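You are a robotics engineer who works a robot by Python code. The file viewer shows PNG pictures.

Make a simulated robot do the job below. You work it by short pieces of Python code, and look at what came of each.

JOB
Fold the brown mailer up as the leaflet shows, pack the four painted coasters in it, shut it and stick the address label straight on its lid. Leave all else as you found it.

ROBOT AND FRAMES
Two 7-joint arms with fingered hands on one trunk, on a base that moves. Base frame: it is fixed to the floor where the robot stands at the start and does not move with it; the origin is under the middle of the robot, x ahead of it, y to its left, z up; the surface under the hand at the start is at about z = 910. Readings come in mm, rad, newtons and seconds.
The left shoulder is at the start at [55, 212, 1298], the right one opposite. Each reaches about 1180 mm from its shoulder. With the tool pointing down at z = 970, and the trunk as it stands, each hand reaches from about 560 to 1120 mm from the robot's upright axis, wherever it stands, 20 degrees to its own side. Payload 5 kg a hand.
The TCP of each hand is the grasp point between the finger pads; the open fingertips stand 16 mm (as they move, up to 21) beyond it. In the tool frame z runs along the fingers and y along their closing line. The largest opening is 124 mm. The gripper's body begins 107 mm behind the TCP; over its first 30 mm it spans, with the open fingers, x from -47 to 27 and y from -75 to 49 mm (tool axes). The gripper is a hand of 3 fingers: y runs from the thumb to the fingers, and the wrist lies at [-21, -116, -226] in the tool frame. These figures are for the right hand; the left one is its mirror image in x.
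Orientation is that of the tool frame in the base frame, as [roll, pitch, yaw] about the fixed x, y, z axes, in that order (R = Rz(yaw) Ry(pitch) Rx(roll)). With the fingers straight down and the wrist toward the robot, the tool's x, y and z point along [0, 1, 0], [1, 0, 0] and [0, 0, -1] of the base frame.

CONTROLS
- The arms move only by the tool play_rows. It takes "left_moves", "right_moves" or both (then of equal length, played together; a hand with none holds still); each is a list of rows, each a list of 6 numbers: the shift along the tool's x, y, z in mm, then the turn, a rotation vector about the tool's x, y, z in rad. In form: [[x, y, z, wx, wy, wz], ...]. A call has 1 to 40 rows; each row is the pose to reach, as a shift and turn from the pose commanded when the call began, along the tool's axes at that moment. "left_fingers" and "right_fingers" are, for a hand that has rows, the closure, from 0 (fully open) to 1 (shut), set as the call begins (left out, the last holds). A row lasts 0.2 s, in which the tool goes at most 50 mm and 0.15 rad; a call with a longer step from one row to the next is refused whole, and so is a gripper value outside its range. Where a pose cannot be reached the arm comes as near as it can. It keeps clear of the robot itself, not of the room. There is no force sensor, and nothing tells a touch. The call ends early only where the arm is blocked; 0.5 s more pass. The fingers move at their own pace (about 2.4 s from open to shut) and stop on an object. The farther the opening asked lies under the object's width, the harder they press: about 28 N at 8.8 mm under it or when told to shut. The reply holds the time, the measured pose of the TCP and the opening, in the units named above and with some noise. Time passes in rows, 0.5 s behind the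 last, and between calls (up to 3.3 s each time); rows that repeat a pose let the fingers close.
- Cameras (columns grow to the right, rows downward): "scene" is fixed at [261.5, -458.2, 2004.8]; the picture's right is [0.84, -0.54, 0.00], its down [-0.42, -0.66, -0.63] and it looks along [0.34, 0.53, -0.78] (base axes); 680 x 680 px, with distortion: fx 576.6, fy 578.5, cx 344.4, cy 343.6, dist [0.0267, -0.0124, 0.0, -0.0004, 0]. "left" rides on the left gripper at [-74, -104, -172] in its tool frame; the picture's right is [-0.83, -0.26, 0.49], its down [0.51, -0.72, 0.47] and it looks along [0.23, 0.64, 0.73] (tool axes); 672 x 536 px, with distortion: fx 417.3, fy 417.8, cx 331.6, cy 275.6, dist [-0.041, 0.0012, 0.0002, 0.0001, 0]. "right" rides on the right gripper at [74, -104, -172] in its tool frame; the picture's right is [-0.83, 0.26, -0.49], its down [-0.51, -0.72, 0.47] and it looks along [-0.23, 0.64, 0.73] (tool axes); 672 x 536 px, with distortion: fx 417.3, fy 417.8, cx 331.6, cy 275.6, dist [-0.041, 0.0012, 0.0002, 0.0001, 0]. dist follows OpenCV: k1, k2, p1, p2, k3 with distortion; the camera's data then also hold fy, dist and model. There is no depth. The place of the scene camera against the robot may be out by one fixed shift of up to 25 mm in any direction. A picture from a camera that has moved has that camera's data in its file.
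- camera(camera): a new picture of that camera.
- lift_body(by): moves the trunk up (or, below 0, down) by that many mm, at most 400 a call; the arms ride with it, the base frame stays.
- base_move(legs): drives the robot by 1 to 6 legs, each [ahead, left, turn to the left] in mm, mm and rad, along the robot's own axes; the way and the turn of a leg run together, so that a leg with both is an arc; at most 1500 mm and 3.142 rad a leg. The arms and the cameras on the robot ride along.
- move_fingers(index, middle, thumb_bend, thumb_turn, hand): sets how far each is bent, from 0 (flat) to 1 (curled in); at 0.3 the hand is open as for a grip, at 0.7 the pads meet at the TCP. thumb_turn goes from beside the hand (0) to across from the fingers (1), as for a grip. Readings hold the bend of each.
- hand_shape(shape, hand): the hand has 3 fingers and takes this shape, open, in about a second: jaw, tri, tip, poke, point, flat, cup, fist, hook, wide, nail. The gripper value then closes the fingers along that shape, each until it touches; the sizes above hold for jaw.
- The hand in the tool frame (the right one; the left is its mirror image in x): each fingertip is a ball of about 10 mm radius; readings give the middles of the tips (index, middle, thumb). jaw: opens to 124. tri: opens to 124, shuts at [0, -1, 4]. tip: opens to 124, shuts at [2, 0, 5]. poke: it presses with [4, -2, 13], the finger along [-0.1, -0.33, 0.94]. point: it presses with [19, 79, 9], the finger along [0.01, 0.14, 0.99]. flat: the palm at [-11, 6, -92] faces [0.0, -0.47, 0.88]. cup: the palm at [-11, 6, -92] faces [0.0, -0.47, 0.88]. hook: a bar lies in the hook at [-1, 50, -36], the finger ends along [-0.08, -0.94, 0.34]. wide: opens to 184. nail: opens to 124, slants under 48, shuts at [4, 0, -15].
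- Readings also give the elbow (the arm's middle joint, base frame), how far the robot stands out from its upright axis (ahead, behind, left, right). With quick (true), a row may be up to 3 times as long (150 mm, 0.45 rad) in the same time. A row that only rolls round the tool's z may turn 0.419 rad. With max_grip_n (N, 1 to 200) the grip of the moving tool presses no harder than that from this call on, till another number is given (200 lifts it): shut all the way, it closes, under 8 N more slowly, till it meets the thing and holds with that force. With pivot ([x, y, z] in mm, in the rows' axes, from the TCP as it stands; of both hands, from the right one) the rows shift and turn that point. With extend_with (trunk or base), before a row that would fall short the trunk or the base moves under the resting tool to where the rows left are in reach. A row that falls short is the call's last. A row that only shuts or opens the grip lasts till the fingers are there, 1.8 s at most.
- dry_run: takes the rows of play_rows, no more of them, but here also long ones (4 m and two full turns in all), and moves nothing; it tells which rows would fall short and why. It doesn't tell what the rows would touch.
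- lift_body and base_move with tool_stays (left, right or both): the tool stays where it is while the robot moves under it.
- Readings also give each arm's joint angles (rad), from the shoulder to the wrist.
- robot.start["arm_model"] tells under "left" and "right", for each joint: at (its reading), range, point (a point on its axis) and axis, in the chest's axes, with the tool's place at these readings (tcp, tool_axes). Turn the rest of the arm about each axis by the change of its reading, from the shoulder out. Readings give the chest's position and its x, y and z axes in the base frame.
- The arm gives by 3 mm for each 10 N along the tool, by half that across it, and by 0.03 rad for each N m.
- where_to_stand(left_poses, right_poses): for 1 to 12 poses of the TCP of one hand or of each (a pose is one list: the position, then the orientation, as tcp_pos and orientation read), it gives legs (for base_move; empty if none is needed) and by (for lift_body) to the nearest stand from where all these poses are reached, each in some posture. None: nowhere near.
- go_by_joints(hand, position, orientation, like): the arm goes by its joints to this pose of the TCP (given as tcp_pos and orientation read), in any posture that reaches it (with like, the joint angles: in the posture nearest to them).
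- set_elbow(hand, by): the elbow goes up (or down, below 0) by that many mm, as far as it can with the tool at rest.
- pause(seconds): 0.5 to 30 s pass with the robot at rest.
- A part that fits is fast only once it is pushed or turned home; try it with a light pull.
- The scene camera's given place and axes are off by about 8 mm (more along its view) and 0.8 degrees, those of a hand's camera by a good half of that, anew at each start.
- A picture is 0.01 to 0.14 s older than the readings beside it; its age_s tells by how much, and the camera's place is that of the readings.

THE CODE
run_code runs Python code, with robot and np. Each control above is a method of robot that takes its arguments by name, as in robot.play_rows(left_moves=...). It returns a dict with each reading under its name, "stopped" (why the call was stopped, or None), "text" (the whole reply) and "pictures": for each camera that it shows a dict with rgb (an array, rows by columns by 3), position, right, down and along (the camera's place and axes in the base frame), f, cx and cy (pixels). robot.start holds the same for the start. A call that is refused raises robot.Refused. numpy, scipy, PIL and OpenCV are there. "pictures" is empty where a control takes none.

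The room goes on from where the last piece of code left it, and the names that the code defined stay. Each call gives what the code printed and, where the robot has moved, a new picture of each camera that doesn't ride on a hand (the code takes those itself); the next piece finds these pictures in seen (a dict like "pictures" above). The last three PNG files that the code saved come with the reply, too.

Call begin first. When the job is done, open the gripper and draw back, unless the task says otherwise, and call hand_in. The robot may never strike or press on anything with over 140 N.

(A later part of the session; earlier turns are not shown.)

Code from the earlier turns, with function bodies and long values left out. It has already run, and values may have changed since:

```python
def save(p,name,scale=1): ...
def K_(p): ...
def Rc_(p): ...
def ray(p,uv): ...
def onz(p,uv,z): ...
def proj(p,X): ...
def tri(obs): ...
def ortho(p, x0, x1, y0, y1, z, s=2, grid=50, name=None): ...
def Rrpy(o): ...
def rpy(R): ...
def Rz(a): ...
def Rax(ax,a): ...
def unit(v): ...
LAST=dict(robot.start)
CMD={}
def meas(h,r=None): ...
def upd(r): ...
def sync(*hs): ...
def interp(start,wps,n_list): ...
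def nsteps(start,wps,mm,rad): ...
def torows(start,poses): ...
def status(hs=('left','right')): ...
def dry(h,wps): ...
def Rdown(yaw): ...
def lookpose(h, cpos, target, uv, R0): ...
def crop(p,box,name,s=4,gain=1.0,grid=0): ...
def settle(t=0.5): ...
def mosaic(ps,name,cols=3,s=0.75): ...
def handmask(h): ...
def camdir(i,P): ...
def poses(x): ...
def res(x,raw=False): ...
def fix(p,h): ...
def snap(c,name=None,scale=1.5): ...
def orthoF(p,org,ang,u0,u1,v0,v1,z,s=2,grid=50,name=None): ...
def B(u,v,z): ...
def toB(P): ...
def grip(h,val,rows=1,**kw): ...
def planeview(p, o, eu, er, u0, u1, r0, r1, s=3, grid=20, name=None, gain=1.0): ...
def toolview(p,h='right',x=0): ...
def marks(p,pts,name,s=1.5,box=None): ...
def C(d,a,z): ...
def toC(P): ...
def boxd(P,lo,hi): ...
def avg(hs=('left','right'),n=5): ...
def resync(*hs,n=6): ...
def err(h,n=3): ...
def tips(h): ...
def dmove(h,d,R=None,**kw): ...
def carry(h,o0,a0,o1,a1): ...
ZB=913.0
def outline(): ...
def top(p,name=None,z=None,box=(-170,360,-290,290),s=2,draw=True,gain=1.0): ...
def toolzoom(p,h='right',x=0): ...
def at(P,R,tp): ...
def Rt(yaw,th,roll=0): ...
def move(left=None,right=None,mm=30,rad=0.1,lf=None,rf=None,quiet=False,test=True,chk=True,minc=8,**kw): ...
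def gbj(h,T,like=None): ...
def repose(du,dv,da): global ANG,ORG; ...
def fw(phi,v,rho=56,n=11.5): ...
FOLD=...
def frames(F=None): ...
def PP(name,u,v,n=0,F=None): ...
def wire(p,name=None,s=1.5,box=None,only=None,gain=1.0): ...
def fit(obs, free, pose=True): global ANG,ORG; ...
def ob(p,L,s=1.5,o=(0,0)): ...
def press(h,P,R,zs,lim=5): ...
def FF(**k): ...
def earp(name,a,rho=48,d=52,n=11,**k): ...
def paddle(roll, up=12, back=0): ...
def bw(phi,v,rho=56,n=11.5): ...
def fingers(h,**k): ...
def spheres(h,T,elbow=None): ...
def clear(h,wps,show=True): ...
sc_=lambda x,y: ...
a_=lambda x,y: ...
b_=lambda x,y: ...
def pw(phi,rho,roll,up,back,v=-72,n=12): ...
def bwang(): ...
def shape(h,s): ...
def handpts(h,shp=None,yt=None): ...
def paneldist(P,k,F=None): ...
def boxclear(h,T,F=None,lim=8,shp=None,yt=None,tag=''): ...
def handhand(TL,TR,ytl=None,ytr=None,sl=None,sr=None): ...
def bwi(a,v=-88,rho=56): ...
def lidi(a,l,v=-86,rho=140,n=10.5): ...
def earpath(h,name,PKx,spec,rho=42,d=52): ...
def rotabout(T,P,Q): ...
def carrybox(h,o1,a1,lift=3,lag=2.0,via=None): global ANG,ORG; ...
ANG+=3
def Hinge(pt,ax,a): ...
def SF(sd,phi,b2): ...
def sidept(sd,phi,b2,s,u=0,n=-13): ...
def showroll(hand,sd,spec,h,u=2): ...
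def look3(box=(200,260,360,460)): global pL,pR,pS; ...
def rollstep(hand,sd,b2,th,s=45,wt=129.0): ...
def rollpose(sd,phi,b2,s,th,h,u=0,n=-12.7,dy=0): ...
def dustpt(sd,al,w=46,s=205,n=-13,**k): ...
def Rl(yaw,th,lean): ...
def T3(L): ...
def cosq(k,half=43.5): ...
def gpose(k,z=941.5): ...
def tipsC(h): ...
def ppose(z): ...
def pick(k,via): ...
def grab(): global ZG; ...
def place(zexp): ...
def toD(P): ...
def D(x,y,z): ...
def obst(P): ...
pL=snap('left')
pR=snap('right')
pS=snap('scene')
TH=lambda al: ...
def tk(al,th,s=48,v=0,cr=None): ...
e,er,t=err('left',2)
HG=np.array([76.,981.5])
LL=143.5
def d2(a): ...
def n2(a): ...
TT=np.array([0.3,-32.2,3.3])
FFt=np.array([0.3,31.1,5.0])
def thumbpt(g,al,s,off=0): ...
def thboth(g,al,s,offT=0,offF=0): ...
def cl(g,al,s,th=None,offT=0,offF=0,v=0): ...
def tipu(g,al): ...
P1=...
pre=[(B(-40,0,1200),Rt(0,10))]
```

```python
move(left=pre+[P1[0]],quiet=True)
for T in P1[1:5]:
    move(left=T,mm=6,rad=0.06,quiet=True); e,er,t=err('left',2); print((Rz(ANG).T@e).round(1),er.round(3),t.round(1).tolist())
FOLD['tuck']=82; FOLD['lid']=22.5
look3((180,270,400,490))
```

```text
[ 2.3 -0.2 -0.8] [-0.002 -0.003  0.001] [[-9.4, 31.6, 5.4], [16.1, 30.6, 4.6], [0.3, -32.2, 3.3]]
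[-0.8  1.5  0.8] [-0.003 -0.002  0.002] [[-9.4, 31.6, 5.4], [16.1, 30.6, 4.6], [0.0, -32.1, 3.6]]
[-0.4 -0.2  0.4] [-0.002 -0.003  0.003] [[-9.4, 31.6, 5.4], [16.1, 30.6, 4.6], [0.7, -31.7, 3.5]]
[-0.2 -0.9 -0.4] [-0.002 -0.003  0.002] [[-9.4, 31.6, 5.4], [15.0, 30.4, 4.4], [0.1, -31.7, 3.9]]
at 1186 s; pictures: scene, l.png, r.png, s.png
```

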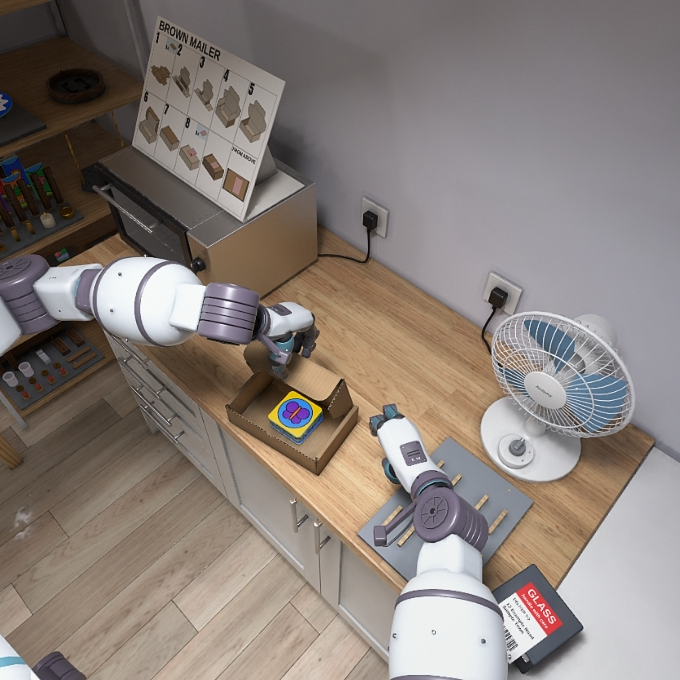

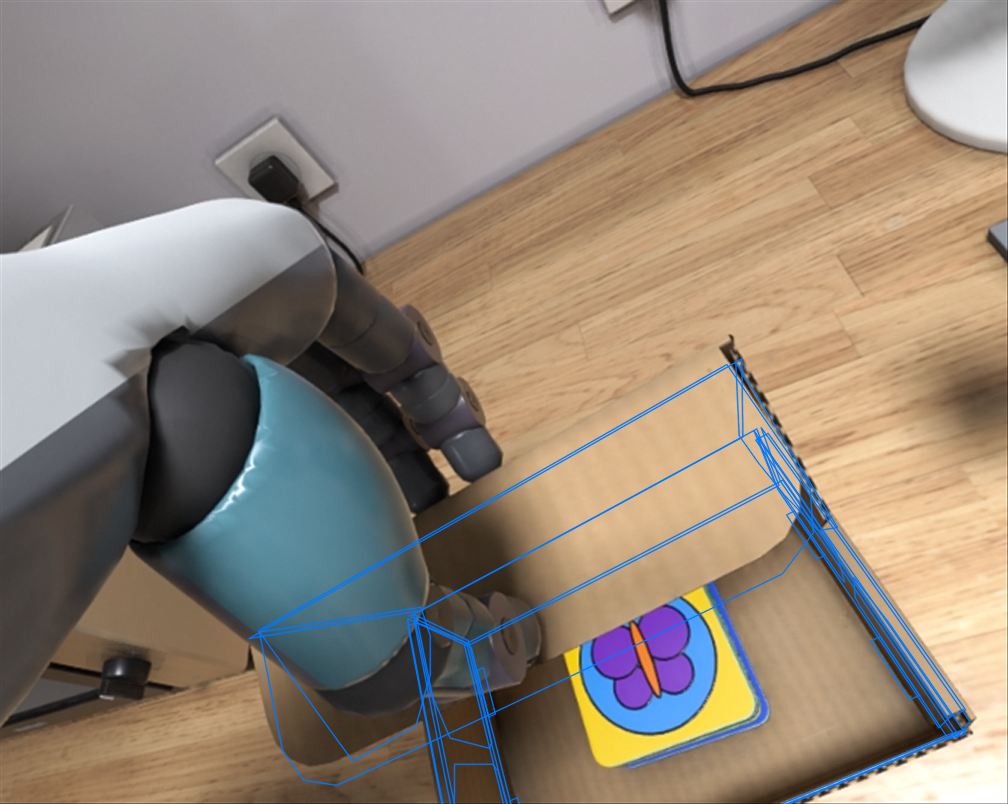

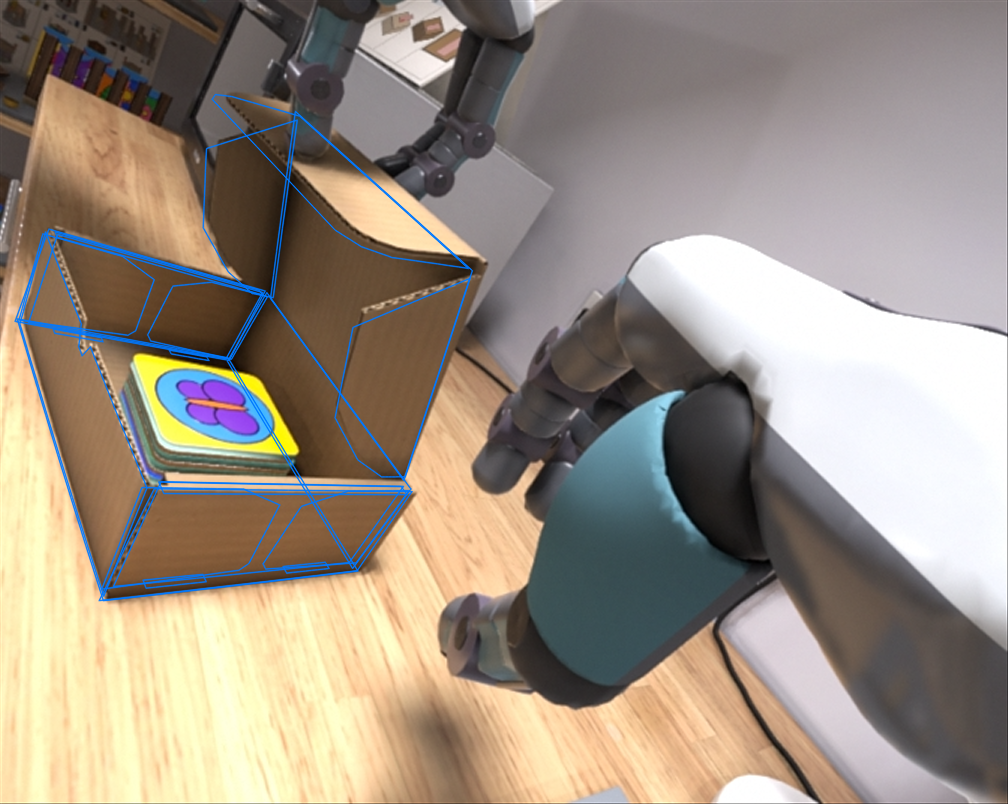

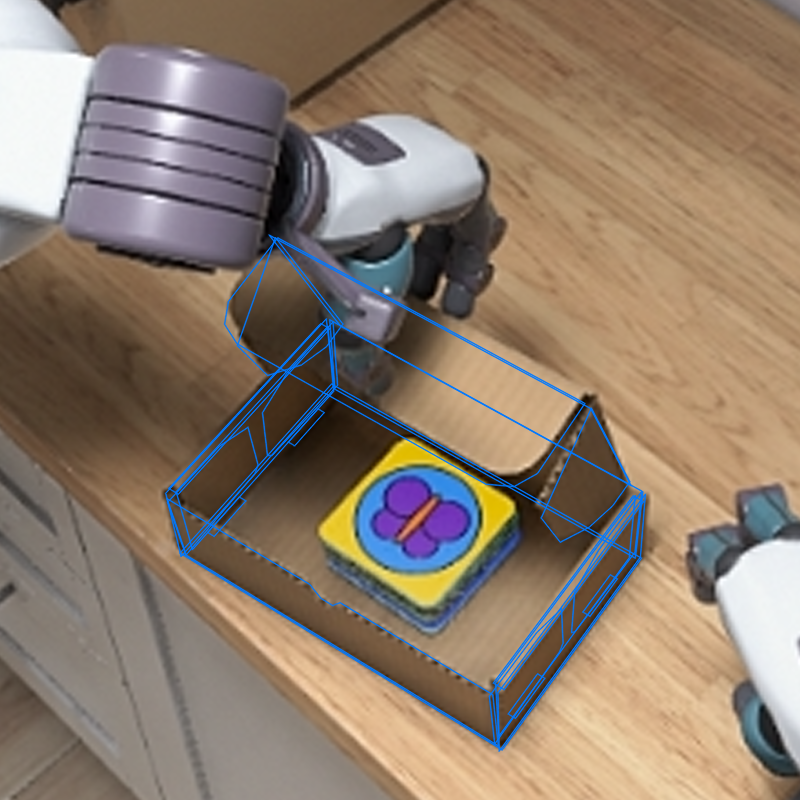

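```python
FOLD['tuck']=88; FOLD['lid']=19
wire(pR,'a.png',4,(120,40,360,340),only=['lid','tuck','dustR','dustL'])
wire(pL,'b.png',3,(300,200,660,500),only=['lid','tuck','dustR','brR'])
print(tipsC('left'), [toB(meas('left')[0]+meas('left')[1]@np.array(t)).round(1) for t in LAST['left_fingertips']])
```

```text
[[595.5, 9.3, 1116.2], [589.2, 33.7, 1116.5], [531.5, 7.1, 1117.5]] [array([  46.8,  -10.7, 1116.2]), array([  45.1,   14.4, 1116.5]), array([ -16.5,   -1.2, 1117.5])]
at 1186 s; pictures: a.png, b.png
```

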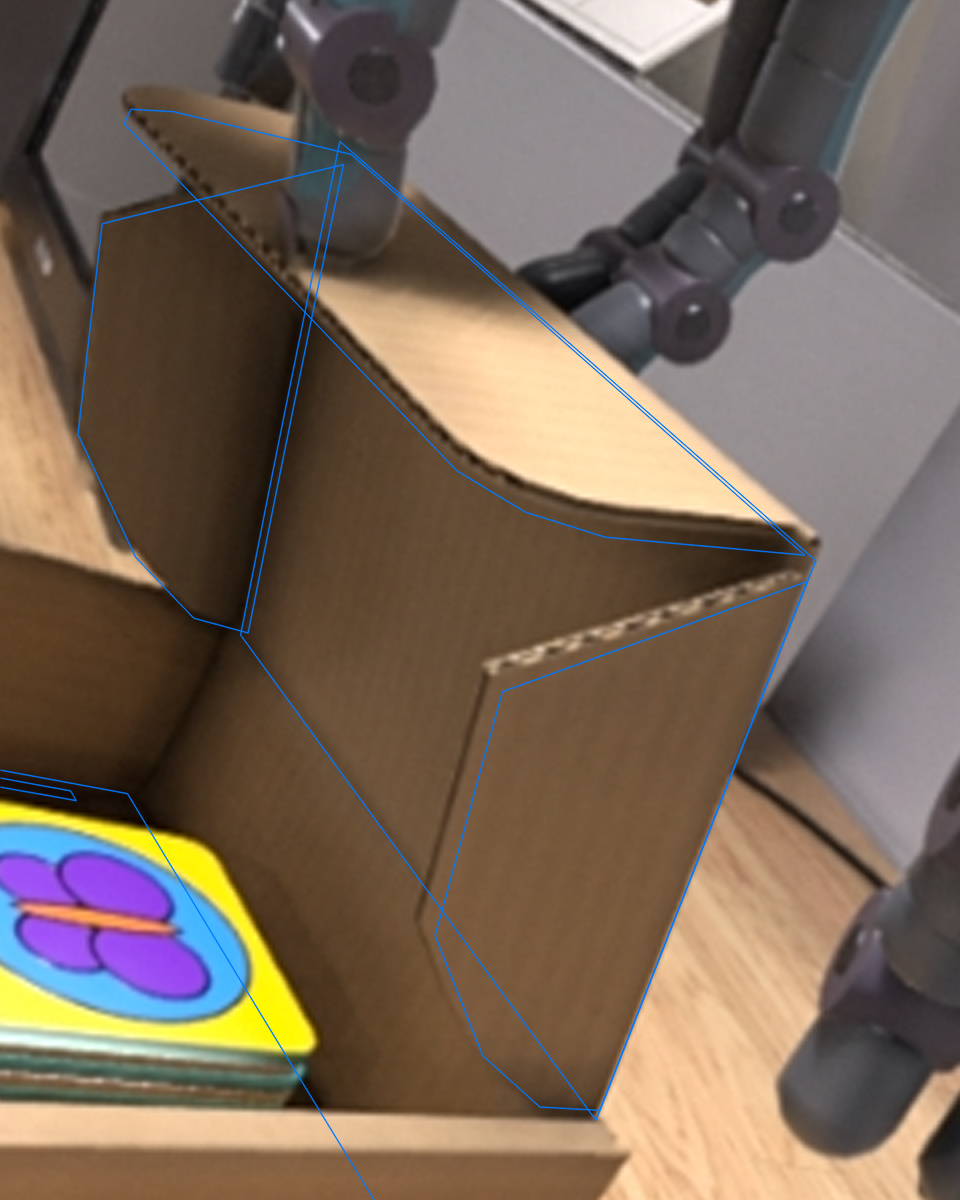

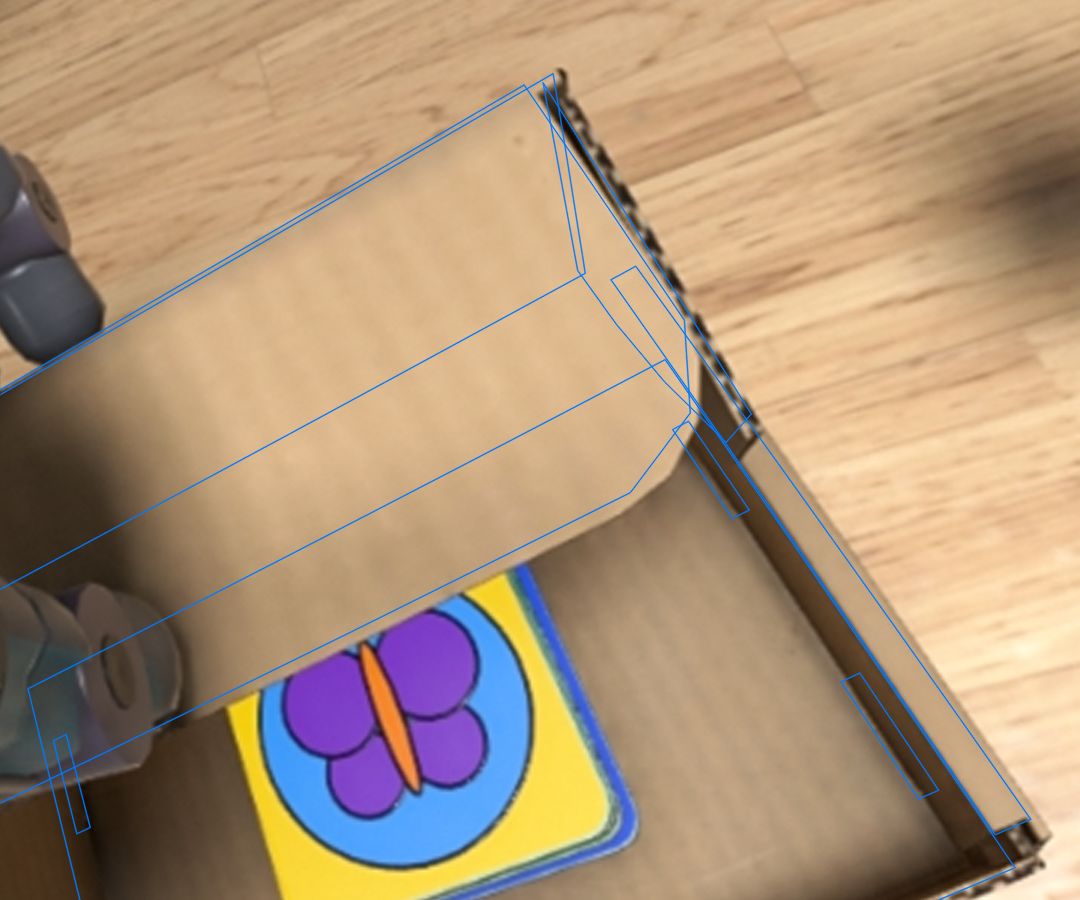

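```python
LL=144.5
for T in [cl(24,82,43,-3),cl(30,80,41),cl(36,80,40)]:
    move(left=T,mm=6,rad=0.06,quiet=True); e,er,t=err('left',2); print((Rz(ANG).T@e).round(1),er.round(3),t.round(1).tolist())
FOLD['tuck']=80; FOLD['lid']=38.5
look3((180,270,400,490))
```

```text
[ 0.4 -0.3  1. ] [ 0.005 -0.001  0.002] [[-7.8, 30.7, 5.5], [15.8, 31.2, 5.4], [0.1, -31.7, 3.9]]
[-0.3 -0.4 -1.7] [ 0.001 -0.005  0.002] [[-8.4, 29.4, 4.8], [15.3, 31.0, 5.2], [-0.2, -31.6, 3.8]]
[-1.4 -1.1 -0.5] [-0.001  0.001  0.002] [[-8.1, 27.4, 4.8], [14.6, 28.2, 4.9], [-0.4, -29.7, 2.6]]
at 1192 s; pictures: scene, l.png, r.png, s.png
```

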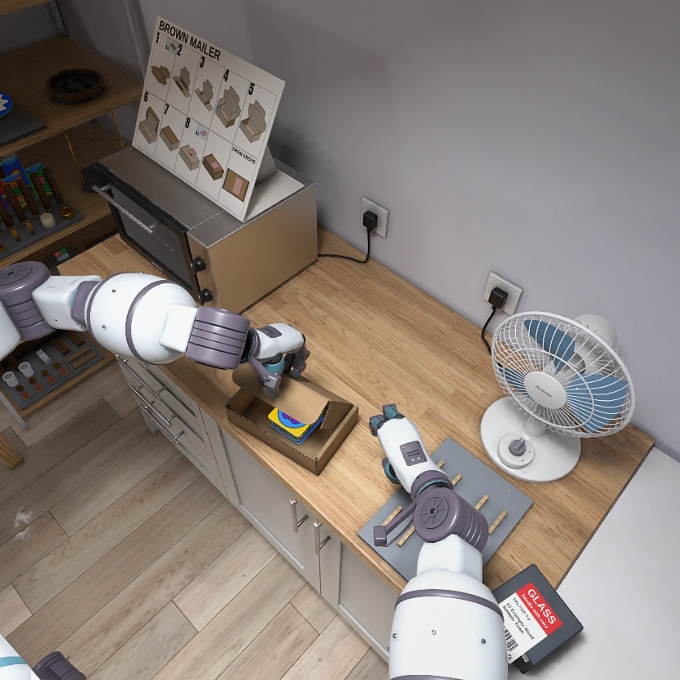

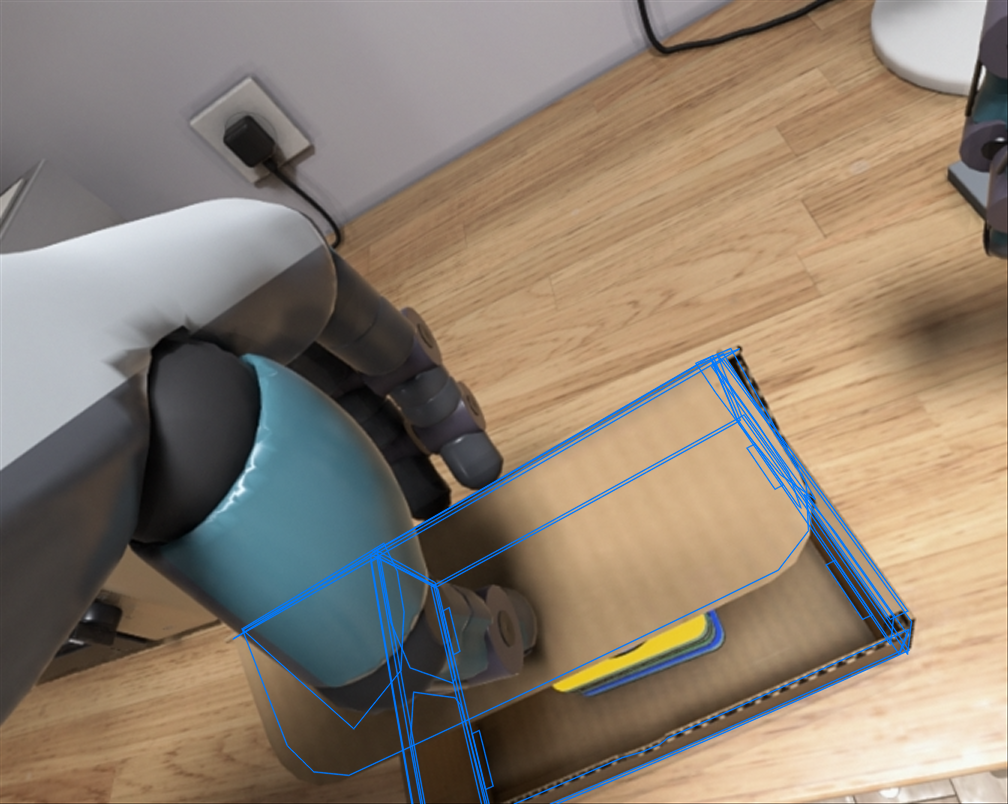

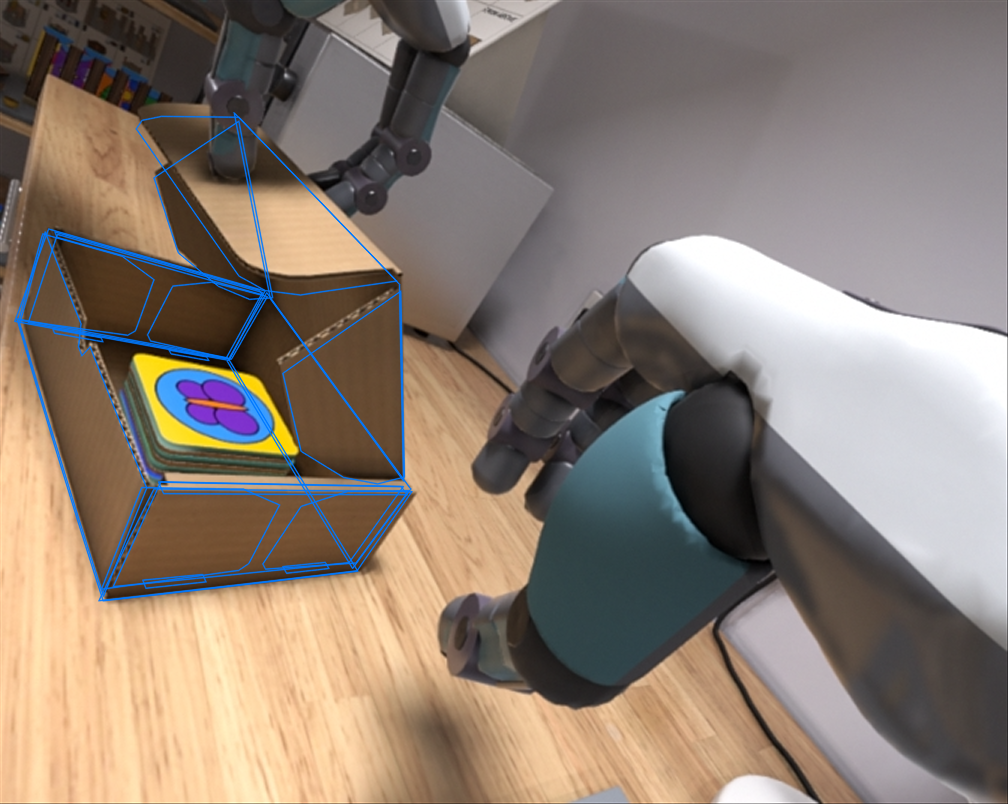

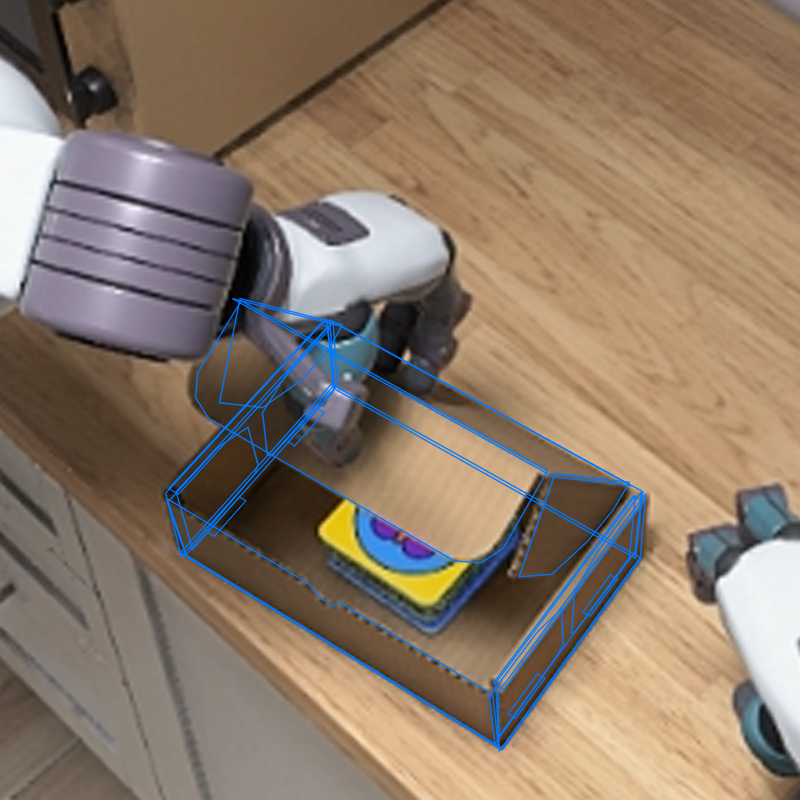

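```python
for T in [cl(42,80,40),cl(49,80,40)]:
    move(left=T,mm=6,rad=0.06,quiet=True); e,er,t=err('left',2); print((Rz(ANG).T@e).round(1),er.round(3),t.round(1).tolist())
FOLD['tuck']=76; FOLD['lid']=51.5
look3((180,270,400,490))
crop(pR,(0,60,300,400),'a.png',3.2,1.6)
```

```text
[-0.2 -0.5  1.7] [0.001 0.005 0.001] [[-8.2, 27.9, 4.5], [14.9, 28.5, 4.6], [-0.1, -30.7, 2.6]]
[ 0.8 -0.   0.4] [-0.001  0.     0.002] [[-8.2, 27.9, 4.5], [14.9, 28.5, 4.6], [-0.1, -30.7, 2.6]]
at 1196 s; pictures: scene, r.png, s.png, a.png
```

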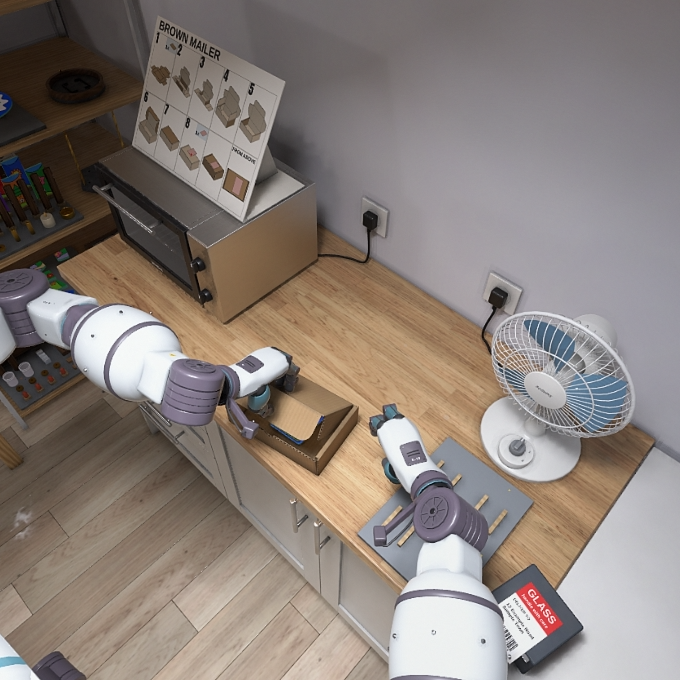

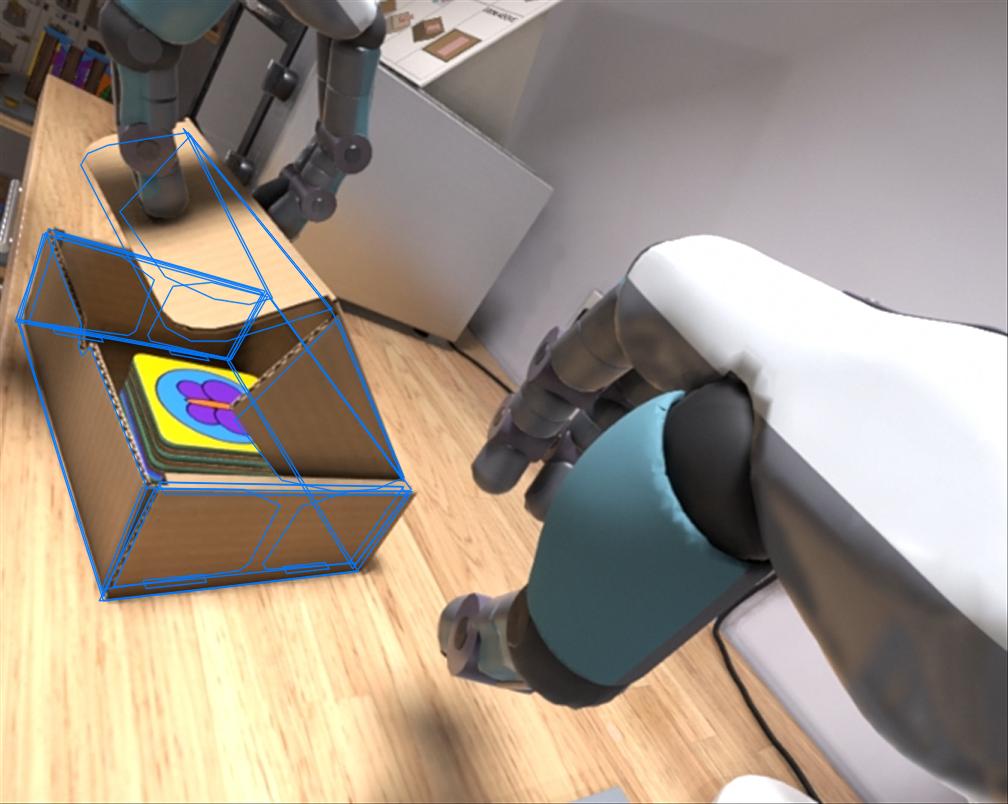

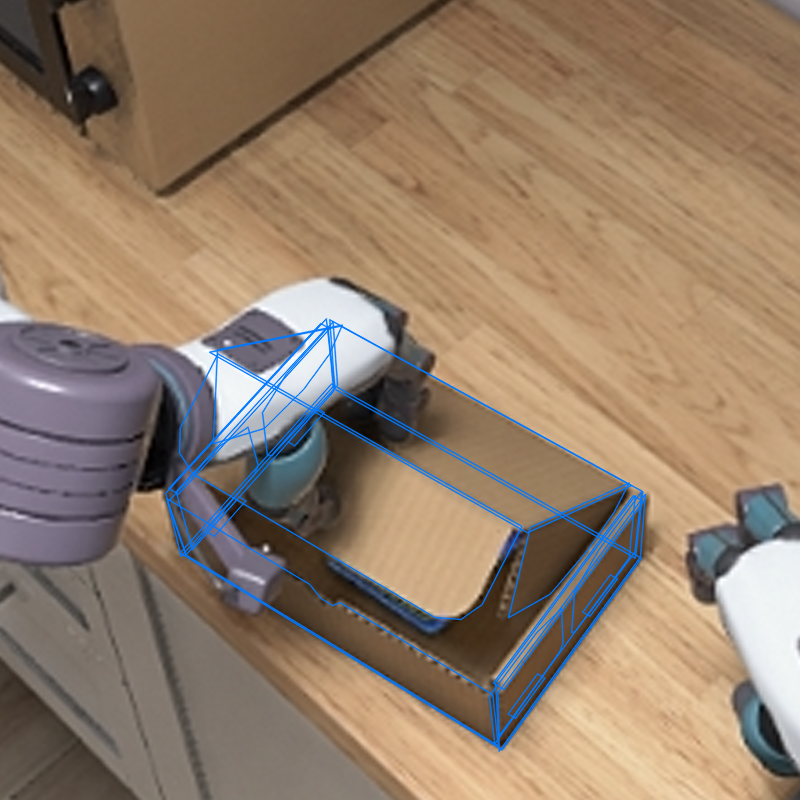

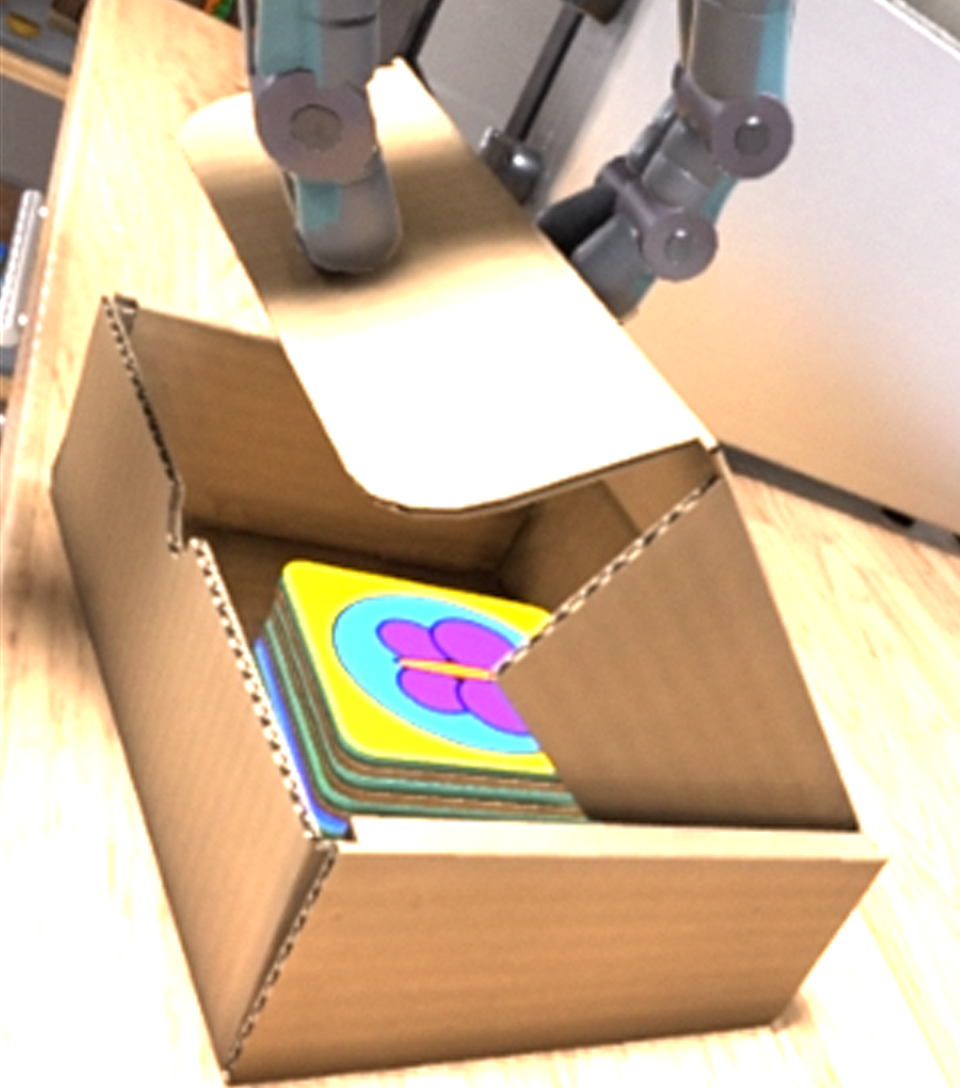

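```python
def stop(u,z=ZB+45,v=0,yaw=82,th=12,lean=8): return at(B(u,v,z),Rl(yaw,th,lean),(0,0,4))
for th in (0,12,25):
    T=stop(92,th=th)
    print(th,[toB(T[0]+T[1]@np.array(t)).round(1) for t in LAST['right_fingertips']])
    boxclear('right',T,lim=6)
    W=[(B(90,-200,1080),Rl(60,25,4)),stop(120,1060,th=th),stop(105,th=th),T]
    print(clear('right',W,show=False), handhand(cl(69,103,37),T), handhand(CMD['left'],T))
    r=robot.dry_run(right_moves=torows(CMD['right'],W)); print(r['text'].split('\n')[0])
```

```text
0 [array([ 86.9,  30.3, 958.5]), array([111.5,  27. , 956.1]), array([ 88.2, -30.8, 958.7])]
 [('back', 'tip_', -1), ('back', 'tipI', 0), ('lid', 'tip_', 0), ('lid', 'dipI', 4)]
{'oven': (240, 5), 'leaf': (239, 5), 'fan': (39, 0), 'counter': (120, 6), 'mat': (161, 6), 'wall': (249, 0), 'disp': (153, 9), 'other': 70} (81, 'pipI', 'cam') (55, 'pipI', 'cam')
every row is in reach
12 [array([ 86.8,  29.6, 964.6]), array([111.5,  26.8, 962.3]), array([ 88.3, -30.2, 952.3])]
 [('back', 'tip_', -1), ('back', 'tipI', 0), ('lid', 'dipI', 2), ('lid', 'tip_', 2)]
{'oven': (262, 14), 'leaf': (261, 5), 'fan': (33, 0), 'counter': (110, 6), 'mat': (144, 9), 'wall': (247, 0), 'disp': (153, 9), 'other': 75} (87, 'dipI', 'tmeta') (70, 'dipI', 'palm2')
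every row is in reach
25 [array([ 86.5,  27.4, 970.8]), array([111.3,  25.1, 968.8]), array([ 88.5, -28.2, 945.6])]
 [('back', 'tip_', -1), ('back', 'tipI', -1), ('lid', 'tmid', 1), ('lid', 'tipI', 4)]
{'oven': (264, 14), 'leaf': (274, 14), 'fan': (22, 0), 'counter': (96, 6), 'mat': (112, 9), 'wall': (245, 0), 'disp': (145, 11), 'other': 83} (89, 'dipM', 'proxI') (67, 'dipI', 'mcpI')
every row is in reach
at 1196 s; pictures: scene
```

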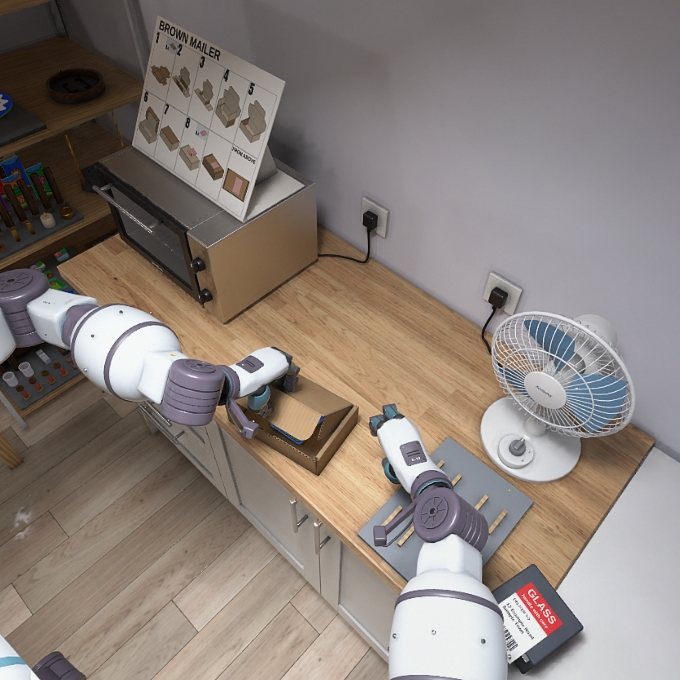

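```python
W=[(B(50,-140,1085),Rl(62,18,4)),stop(108,1060,v=-10,th=10),stop(106,th=10)]
print(clear('right',W,show=False))
for T in W: boxclear('right',T,lim=15); print(handhand(CMD['left'],T))
move(right=W,mm=15,rad=0.06)
status()
look3((180,270,400,490))
```

```text
{'oven': (261, 5), 'leaf': (268, 5), 'fan': (65, 0), 'counter': (112, 6), 'mat': (149, 9), 'wall': (257, 0), 'disp': (168, 9), 'other': 74}
 []
(79, 'pipI', 'dipI')
 []
(81, 'pipM', 'pipI')
 [('back', 'tip_', 13), ('back', 'tipI', 14), ('lid', 'tip_', 14)]
(84, 'dipI', 'palm2')
 right pos [624.9 191.1 958.7] err [ 0.1  1.  -3.2] rot [-0.     0.003 -0.004] w 40.5 elb [400.5, -253.0, 1180.1] q [ 1.67  0.48 -1.32  1.01  2.09 -1.25 -1.11]
left pos [ 491.2  128.6 1071.6] err [ 0.9 -0.   0.4] rot [-0.001  0.     0.002] w 39.6 elb [151.9, 479.8, 1193.2] q [ 1.71  0.41 -1.38  2.02  0.53 -1.75  1.49]
right pos [624.9 191.1 958.7] err [ 0.1  1.  -3.2] rot [-0.     0.003 -0.004] w 40.5 elb [400.5, -253.0, 1180.1] q [ 1.67  0.48 -1.32  1.01  2.09 -1.25 -1.11]
at 1201 s; pictures: scene, l.png, r.png, s.png
```

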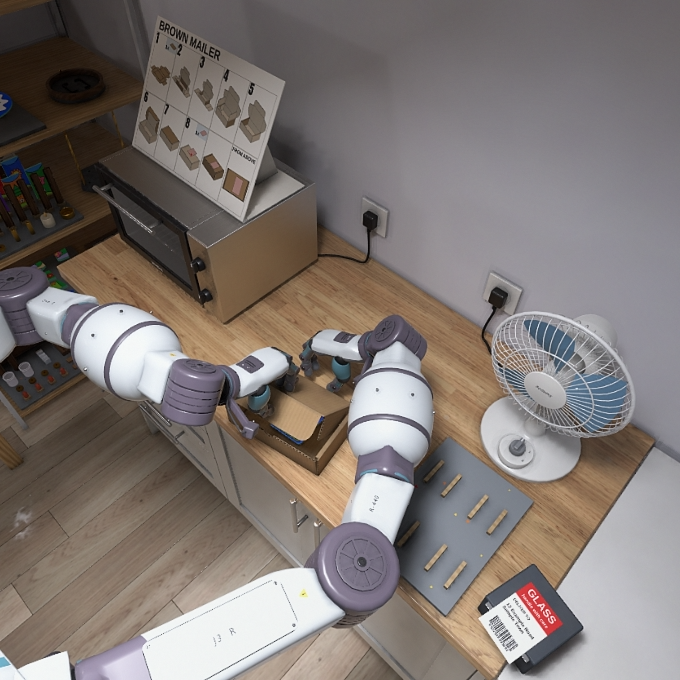

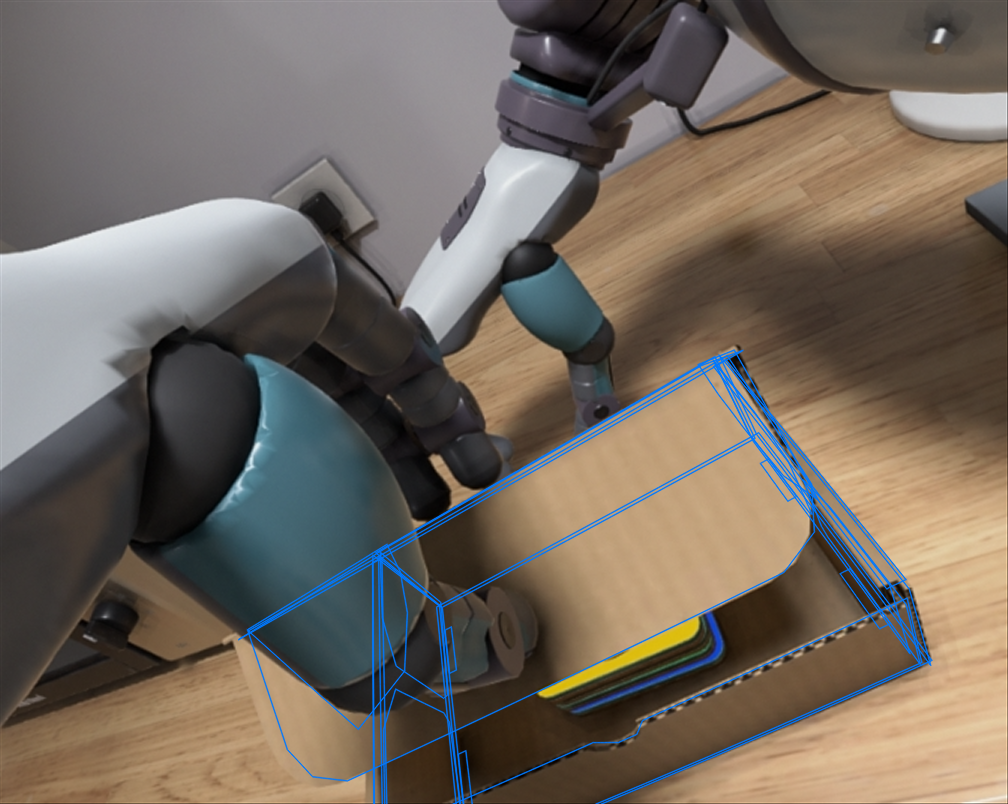

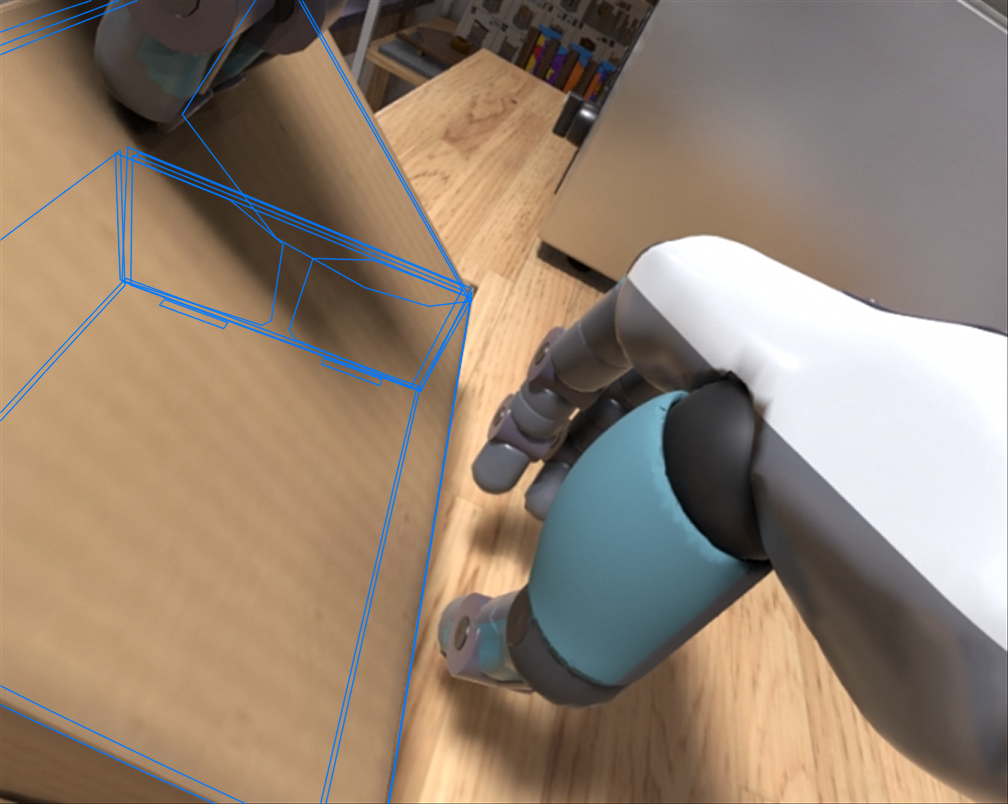

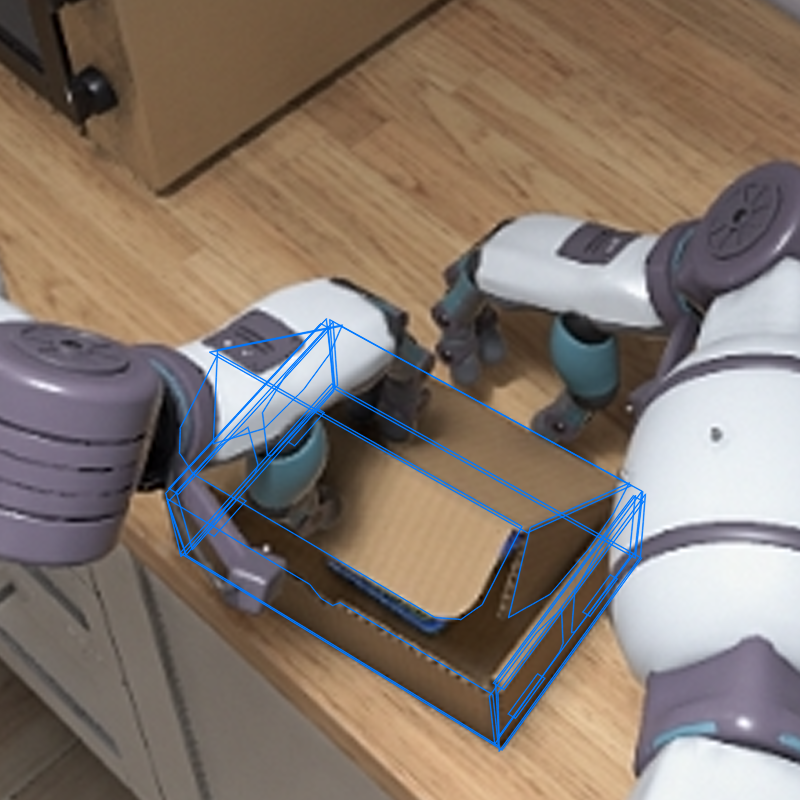

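```python
move(right=stop(92.5,ZB+48,th=10,lean=11),mm=4,rad=0.03)
TT=np.array([0.0,-30.7,2.6]); FFt=np.array([0.0,28.2,4.5])
for T in [cl(51,88,40),cl(54,96,40),cl(57,104,40)]:
    move(left=T,mm=4,rad=0.04,quiet=True); e,er,t=err('left',2); print((Rz(ANG).T@e).round(1),er.round(3),t.round(1).tolist(), (Rz(ANG).T@err('right',1)[0]).round(1))
FOLD['tuck']=96; FOLD['lid']=59.5
look3((180,270,400,490))
```

```text
right pos [613.8 184.8 965.2] err [1.1 0.3 0.3] rot [ 0.003  0.001 -0.001] w 40.5 elb [403.7, -255.0, 1178.5] q [ 1.66  0.48 -1.31  1.02  2.11 -1.29 -1.09]
[-0.7  0.5  0.5] [-0.     0.003 -0.002] [[-7.9, 31.4, 4.9], [15.4, 30.2, 4.8], [-0.4, -31.9, 2.6]] [ 0.1  0.5 -2.1]
[-0.1  1.   2. ] [0.003 0.005 0.001] [[-7.9, 31.4, 4.9], [15.4, 30.2, 4.8], [-0.4, -31.9, 2.6]] [-0.2  0.6 -1.7]
[-2.4  0.6  0.3] [-0.002  0.006  0.   ] [[-7.9, 31.4, 4.9], [15.4, 30.2, 4.8], [-0.4, -31.4, 3.0]] [-0.2  0.6 -1.8]
at 1211 s; pictures: scene, l.png, r.png, s.png
```

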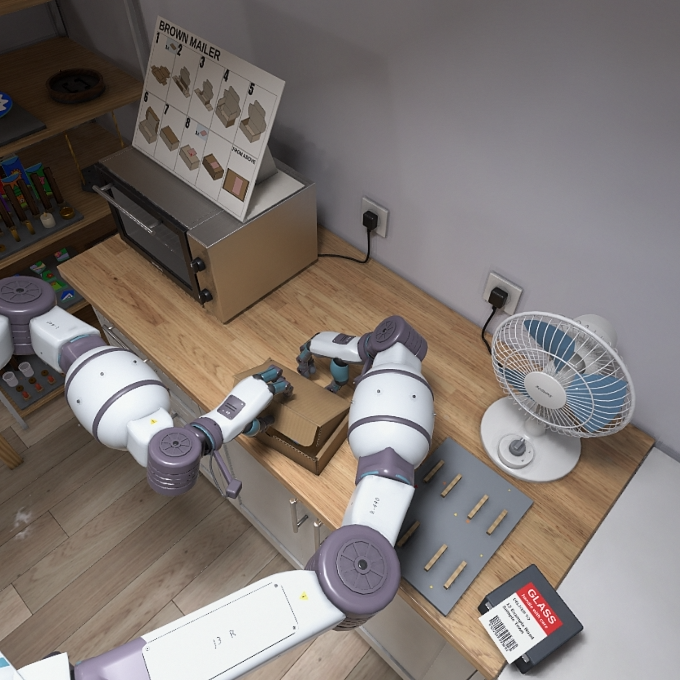

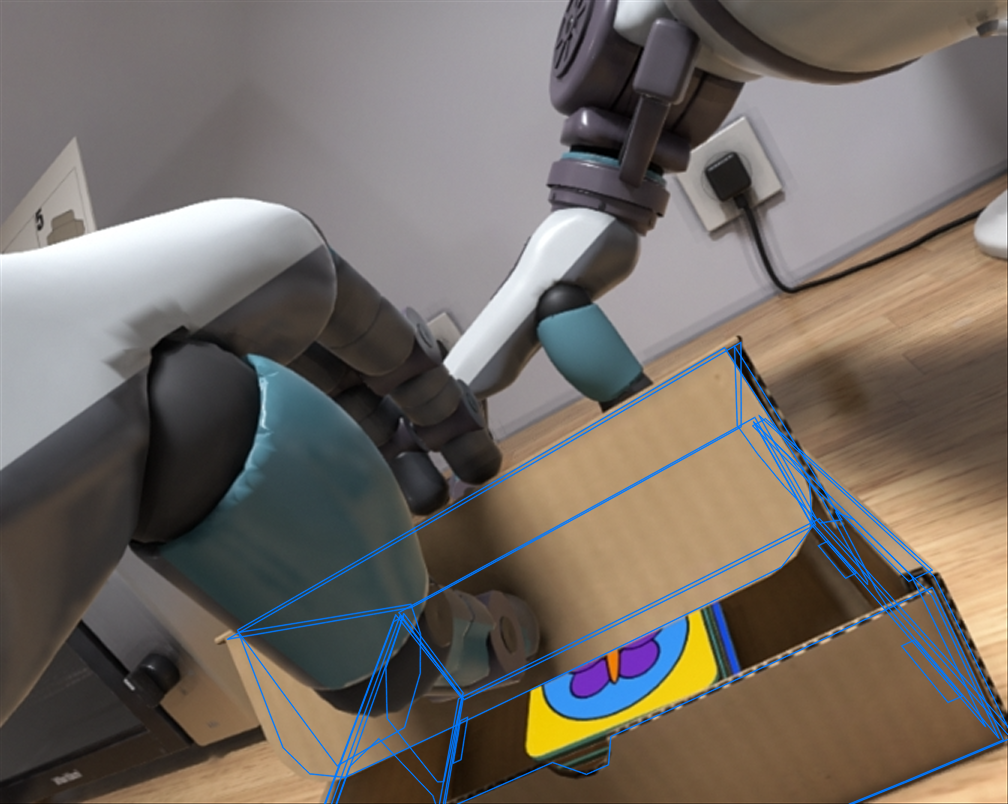

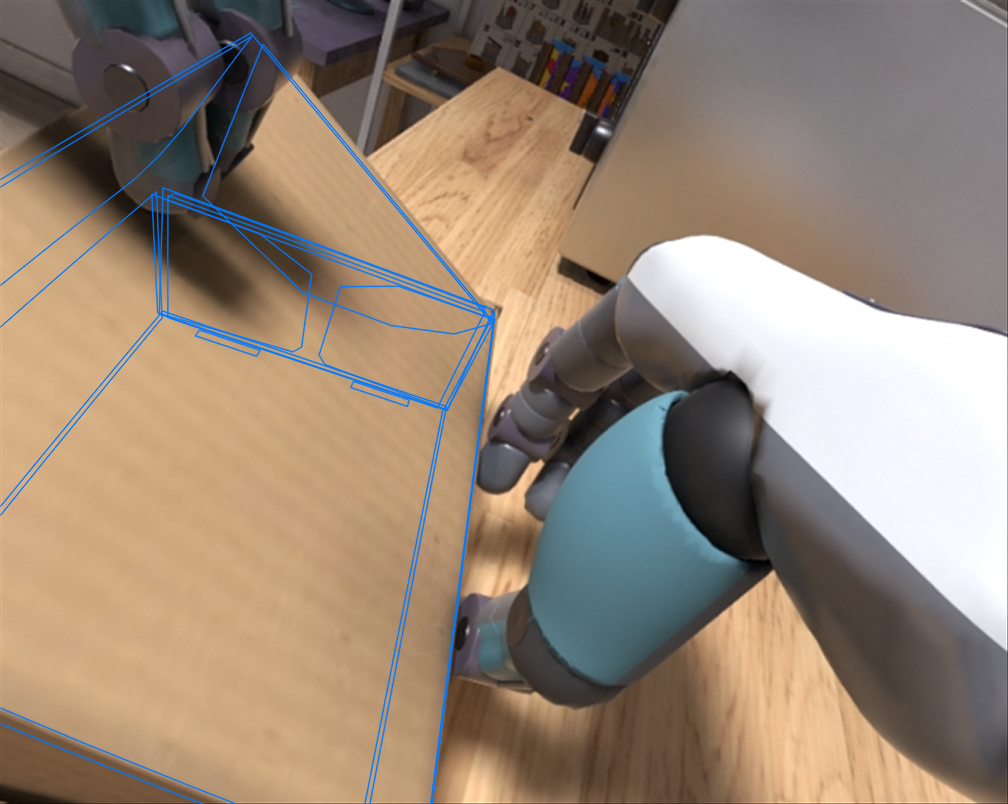

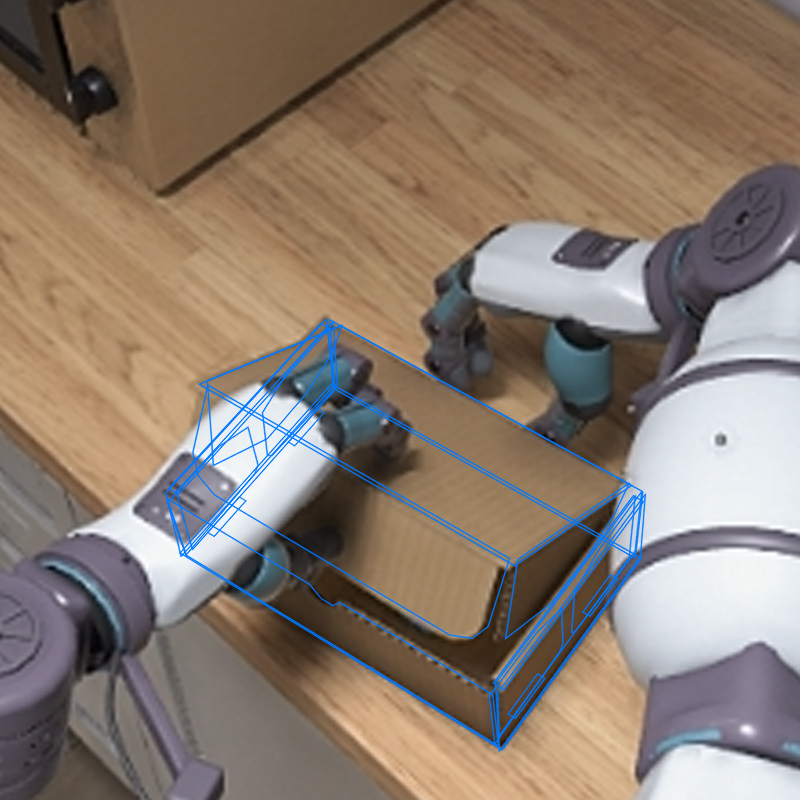

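```python
for T in [cl(59,109,39),cl(62,111,38)]:
    move(left=T,mm=4,rad=0.04,quiet=True); e,er,t=err('left',2); print((Rz(ANG).T@e).round(1),er.round(3),t.round(1).tolist(), (Rz(ANG).T@err('right',1)[0]).round(1))
FOLD['tuck']=102; FOLD['lid']=64.5
look3((180,270,400,490))
print([toB(meas('left')[0]+meas('left')[1]@np.array(t)).round(1) for t in LAST['left_fingertips']], tipu(62,102))
crop(pS,(235,385,345,480),'a.png',9,1.4)
```

```text
[-0.1 -0.  -0.2] [-0.002  0.003 -0.001] [[-7.9, 31.4, 4.9], [15.4, 30.2, 4.8], [-0.9, -32.1, 3.6]] [-0.2  0.7 -1.6]
[-1.1 -0.1  0.7] [-0.005  0.008 -0.   ] [[-7.9, 31.4, 4.9], [15.4, 30.2, 4.8], [0.3, -32.1, 3.2]] [-0.4 -0.1  0.3]
[array([ -19. ,   -8. , 1049.4]), array([ -20. ,   15.3, 1048.7]), array([ -71.1,    0.8, 1013. ])] [-68.951 988.779]
at 1215 s; pictures: scene, r.png, s.png, a.png
```

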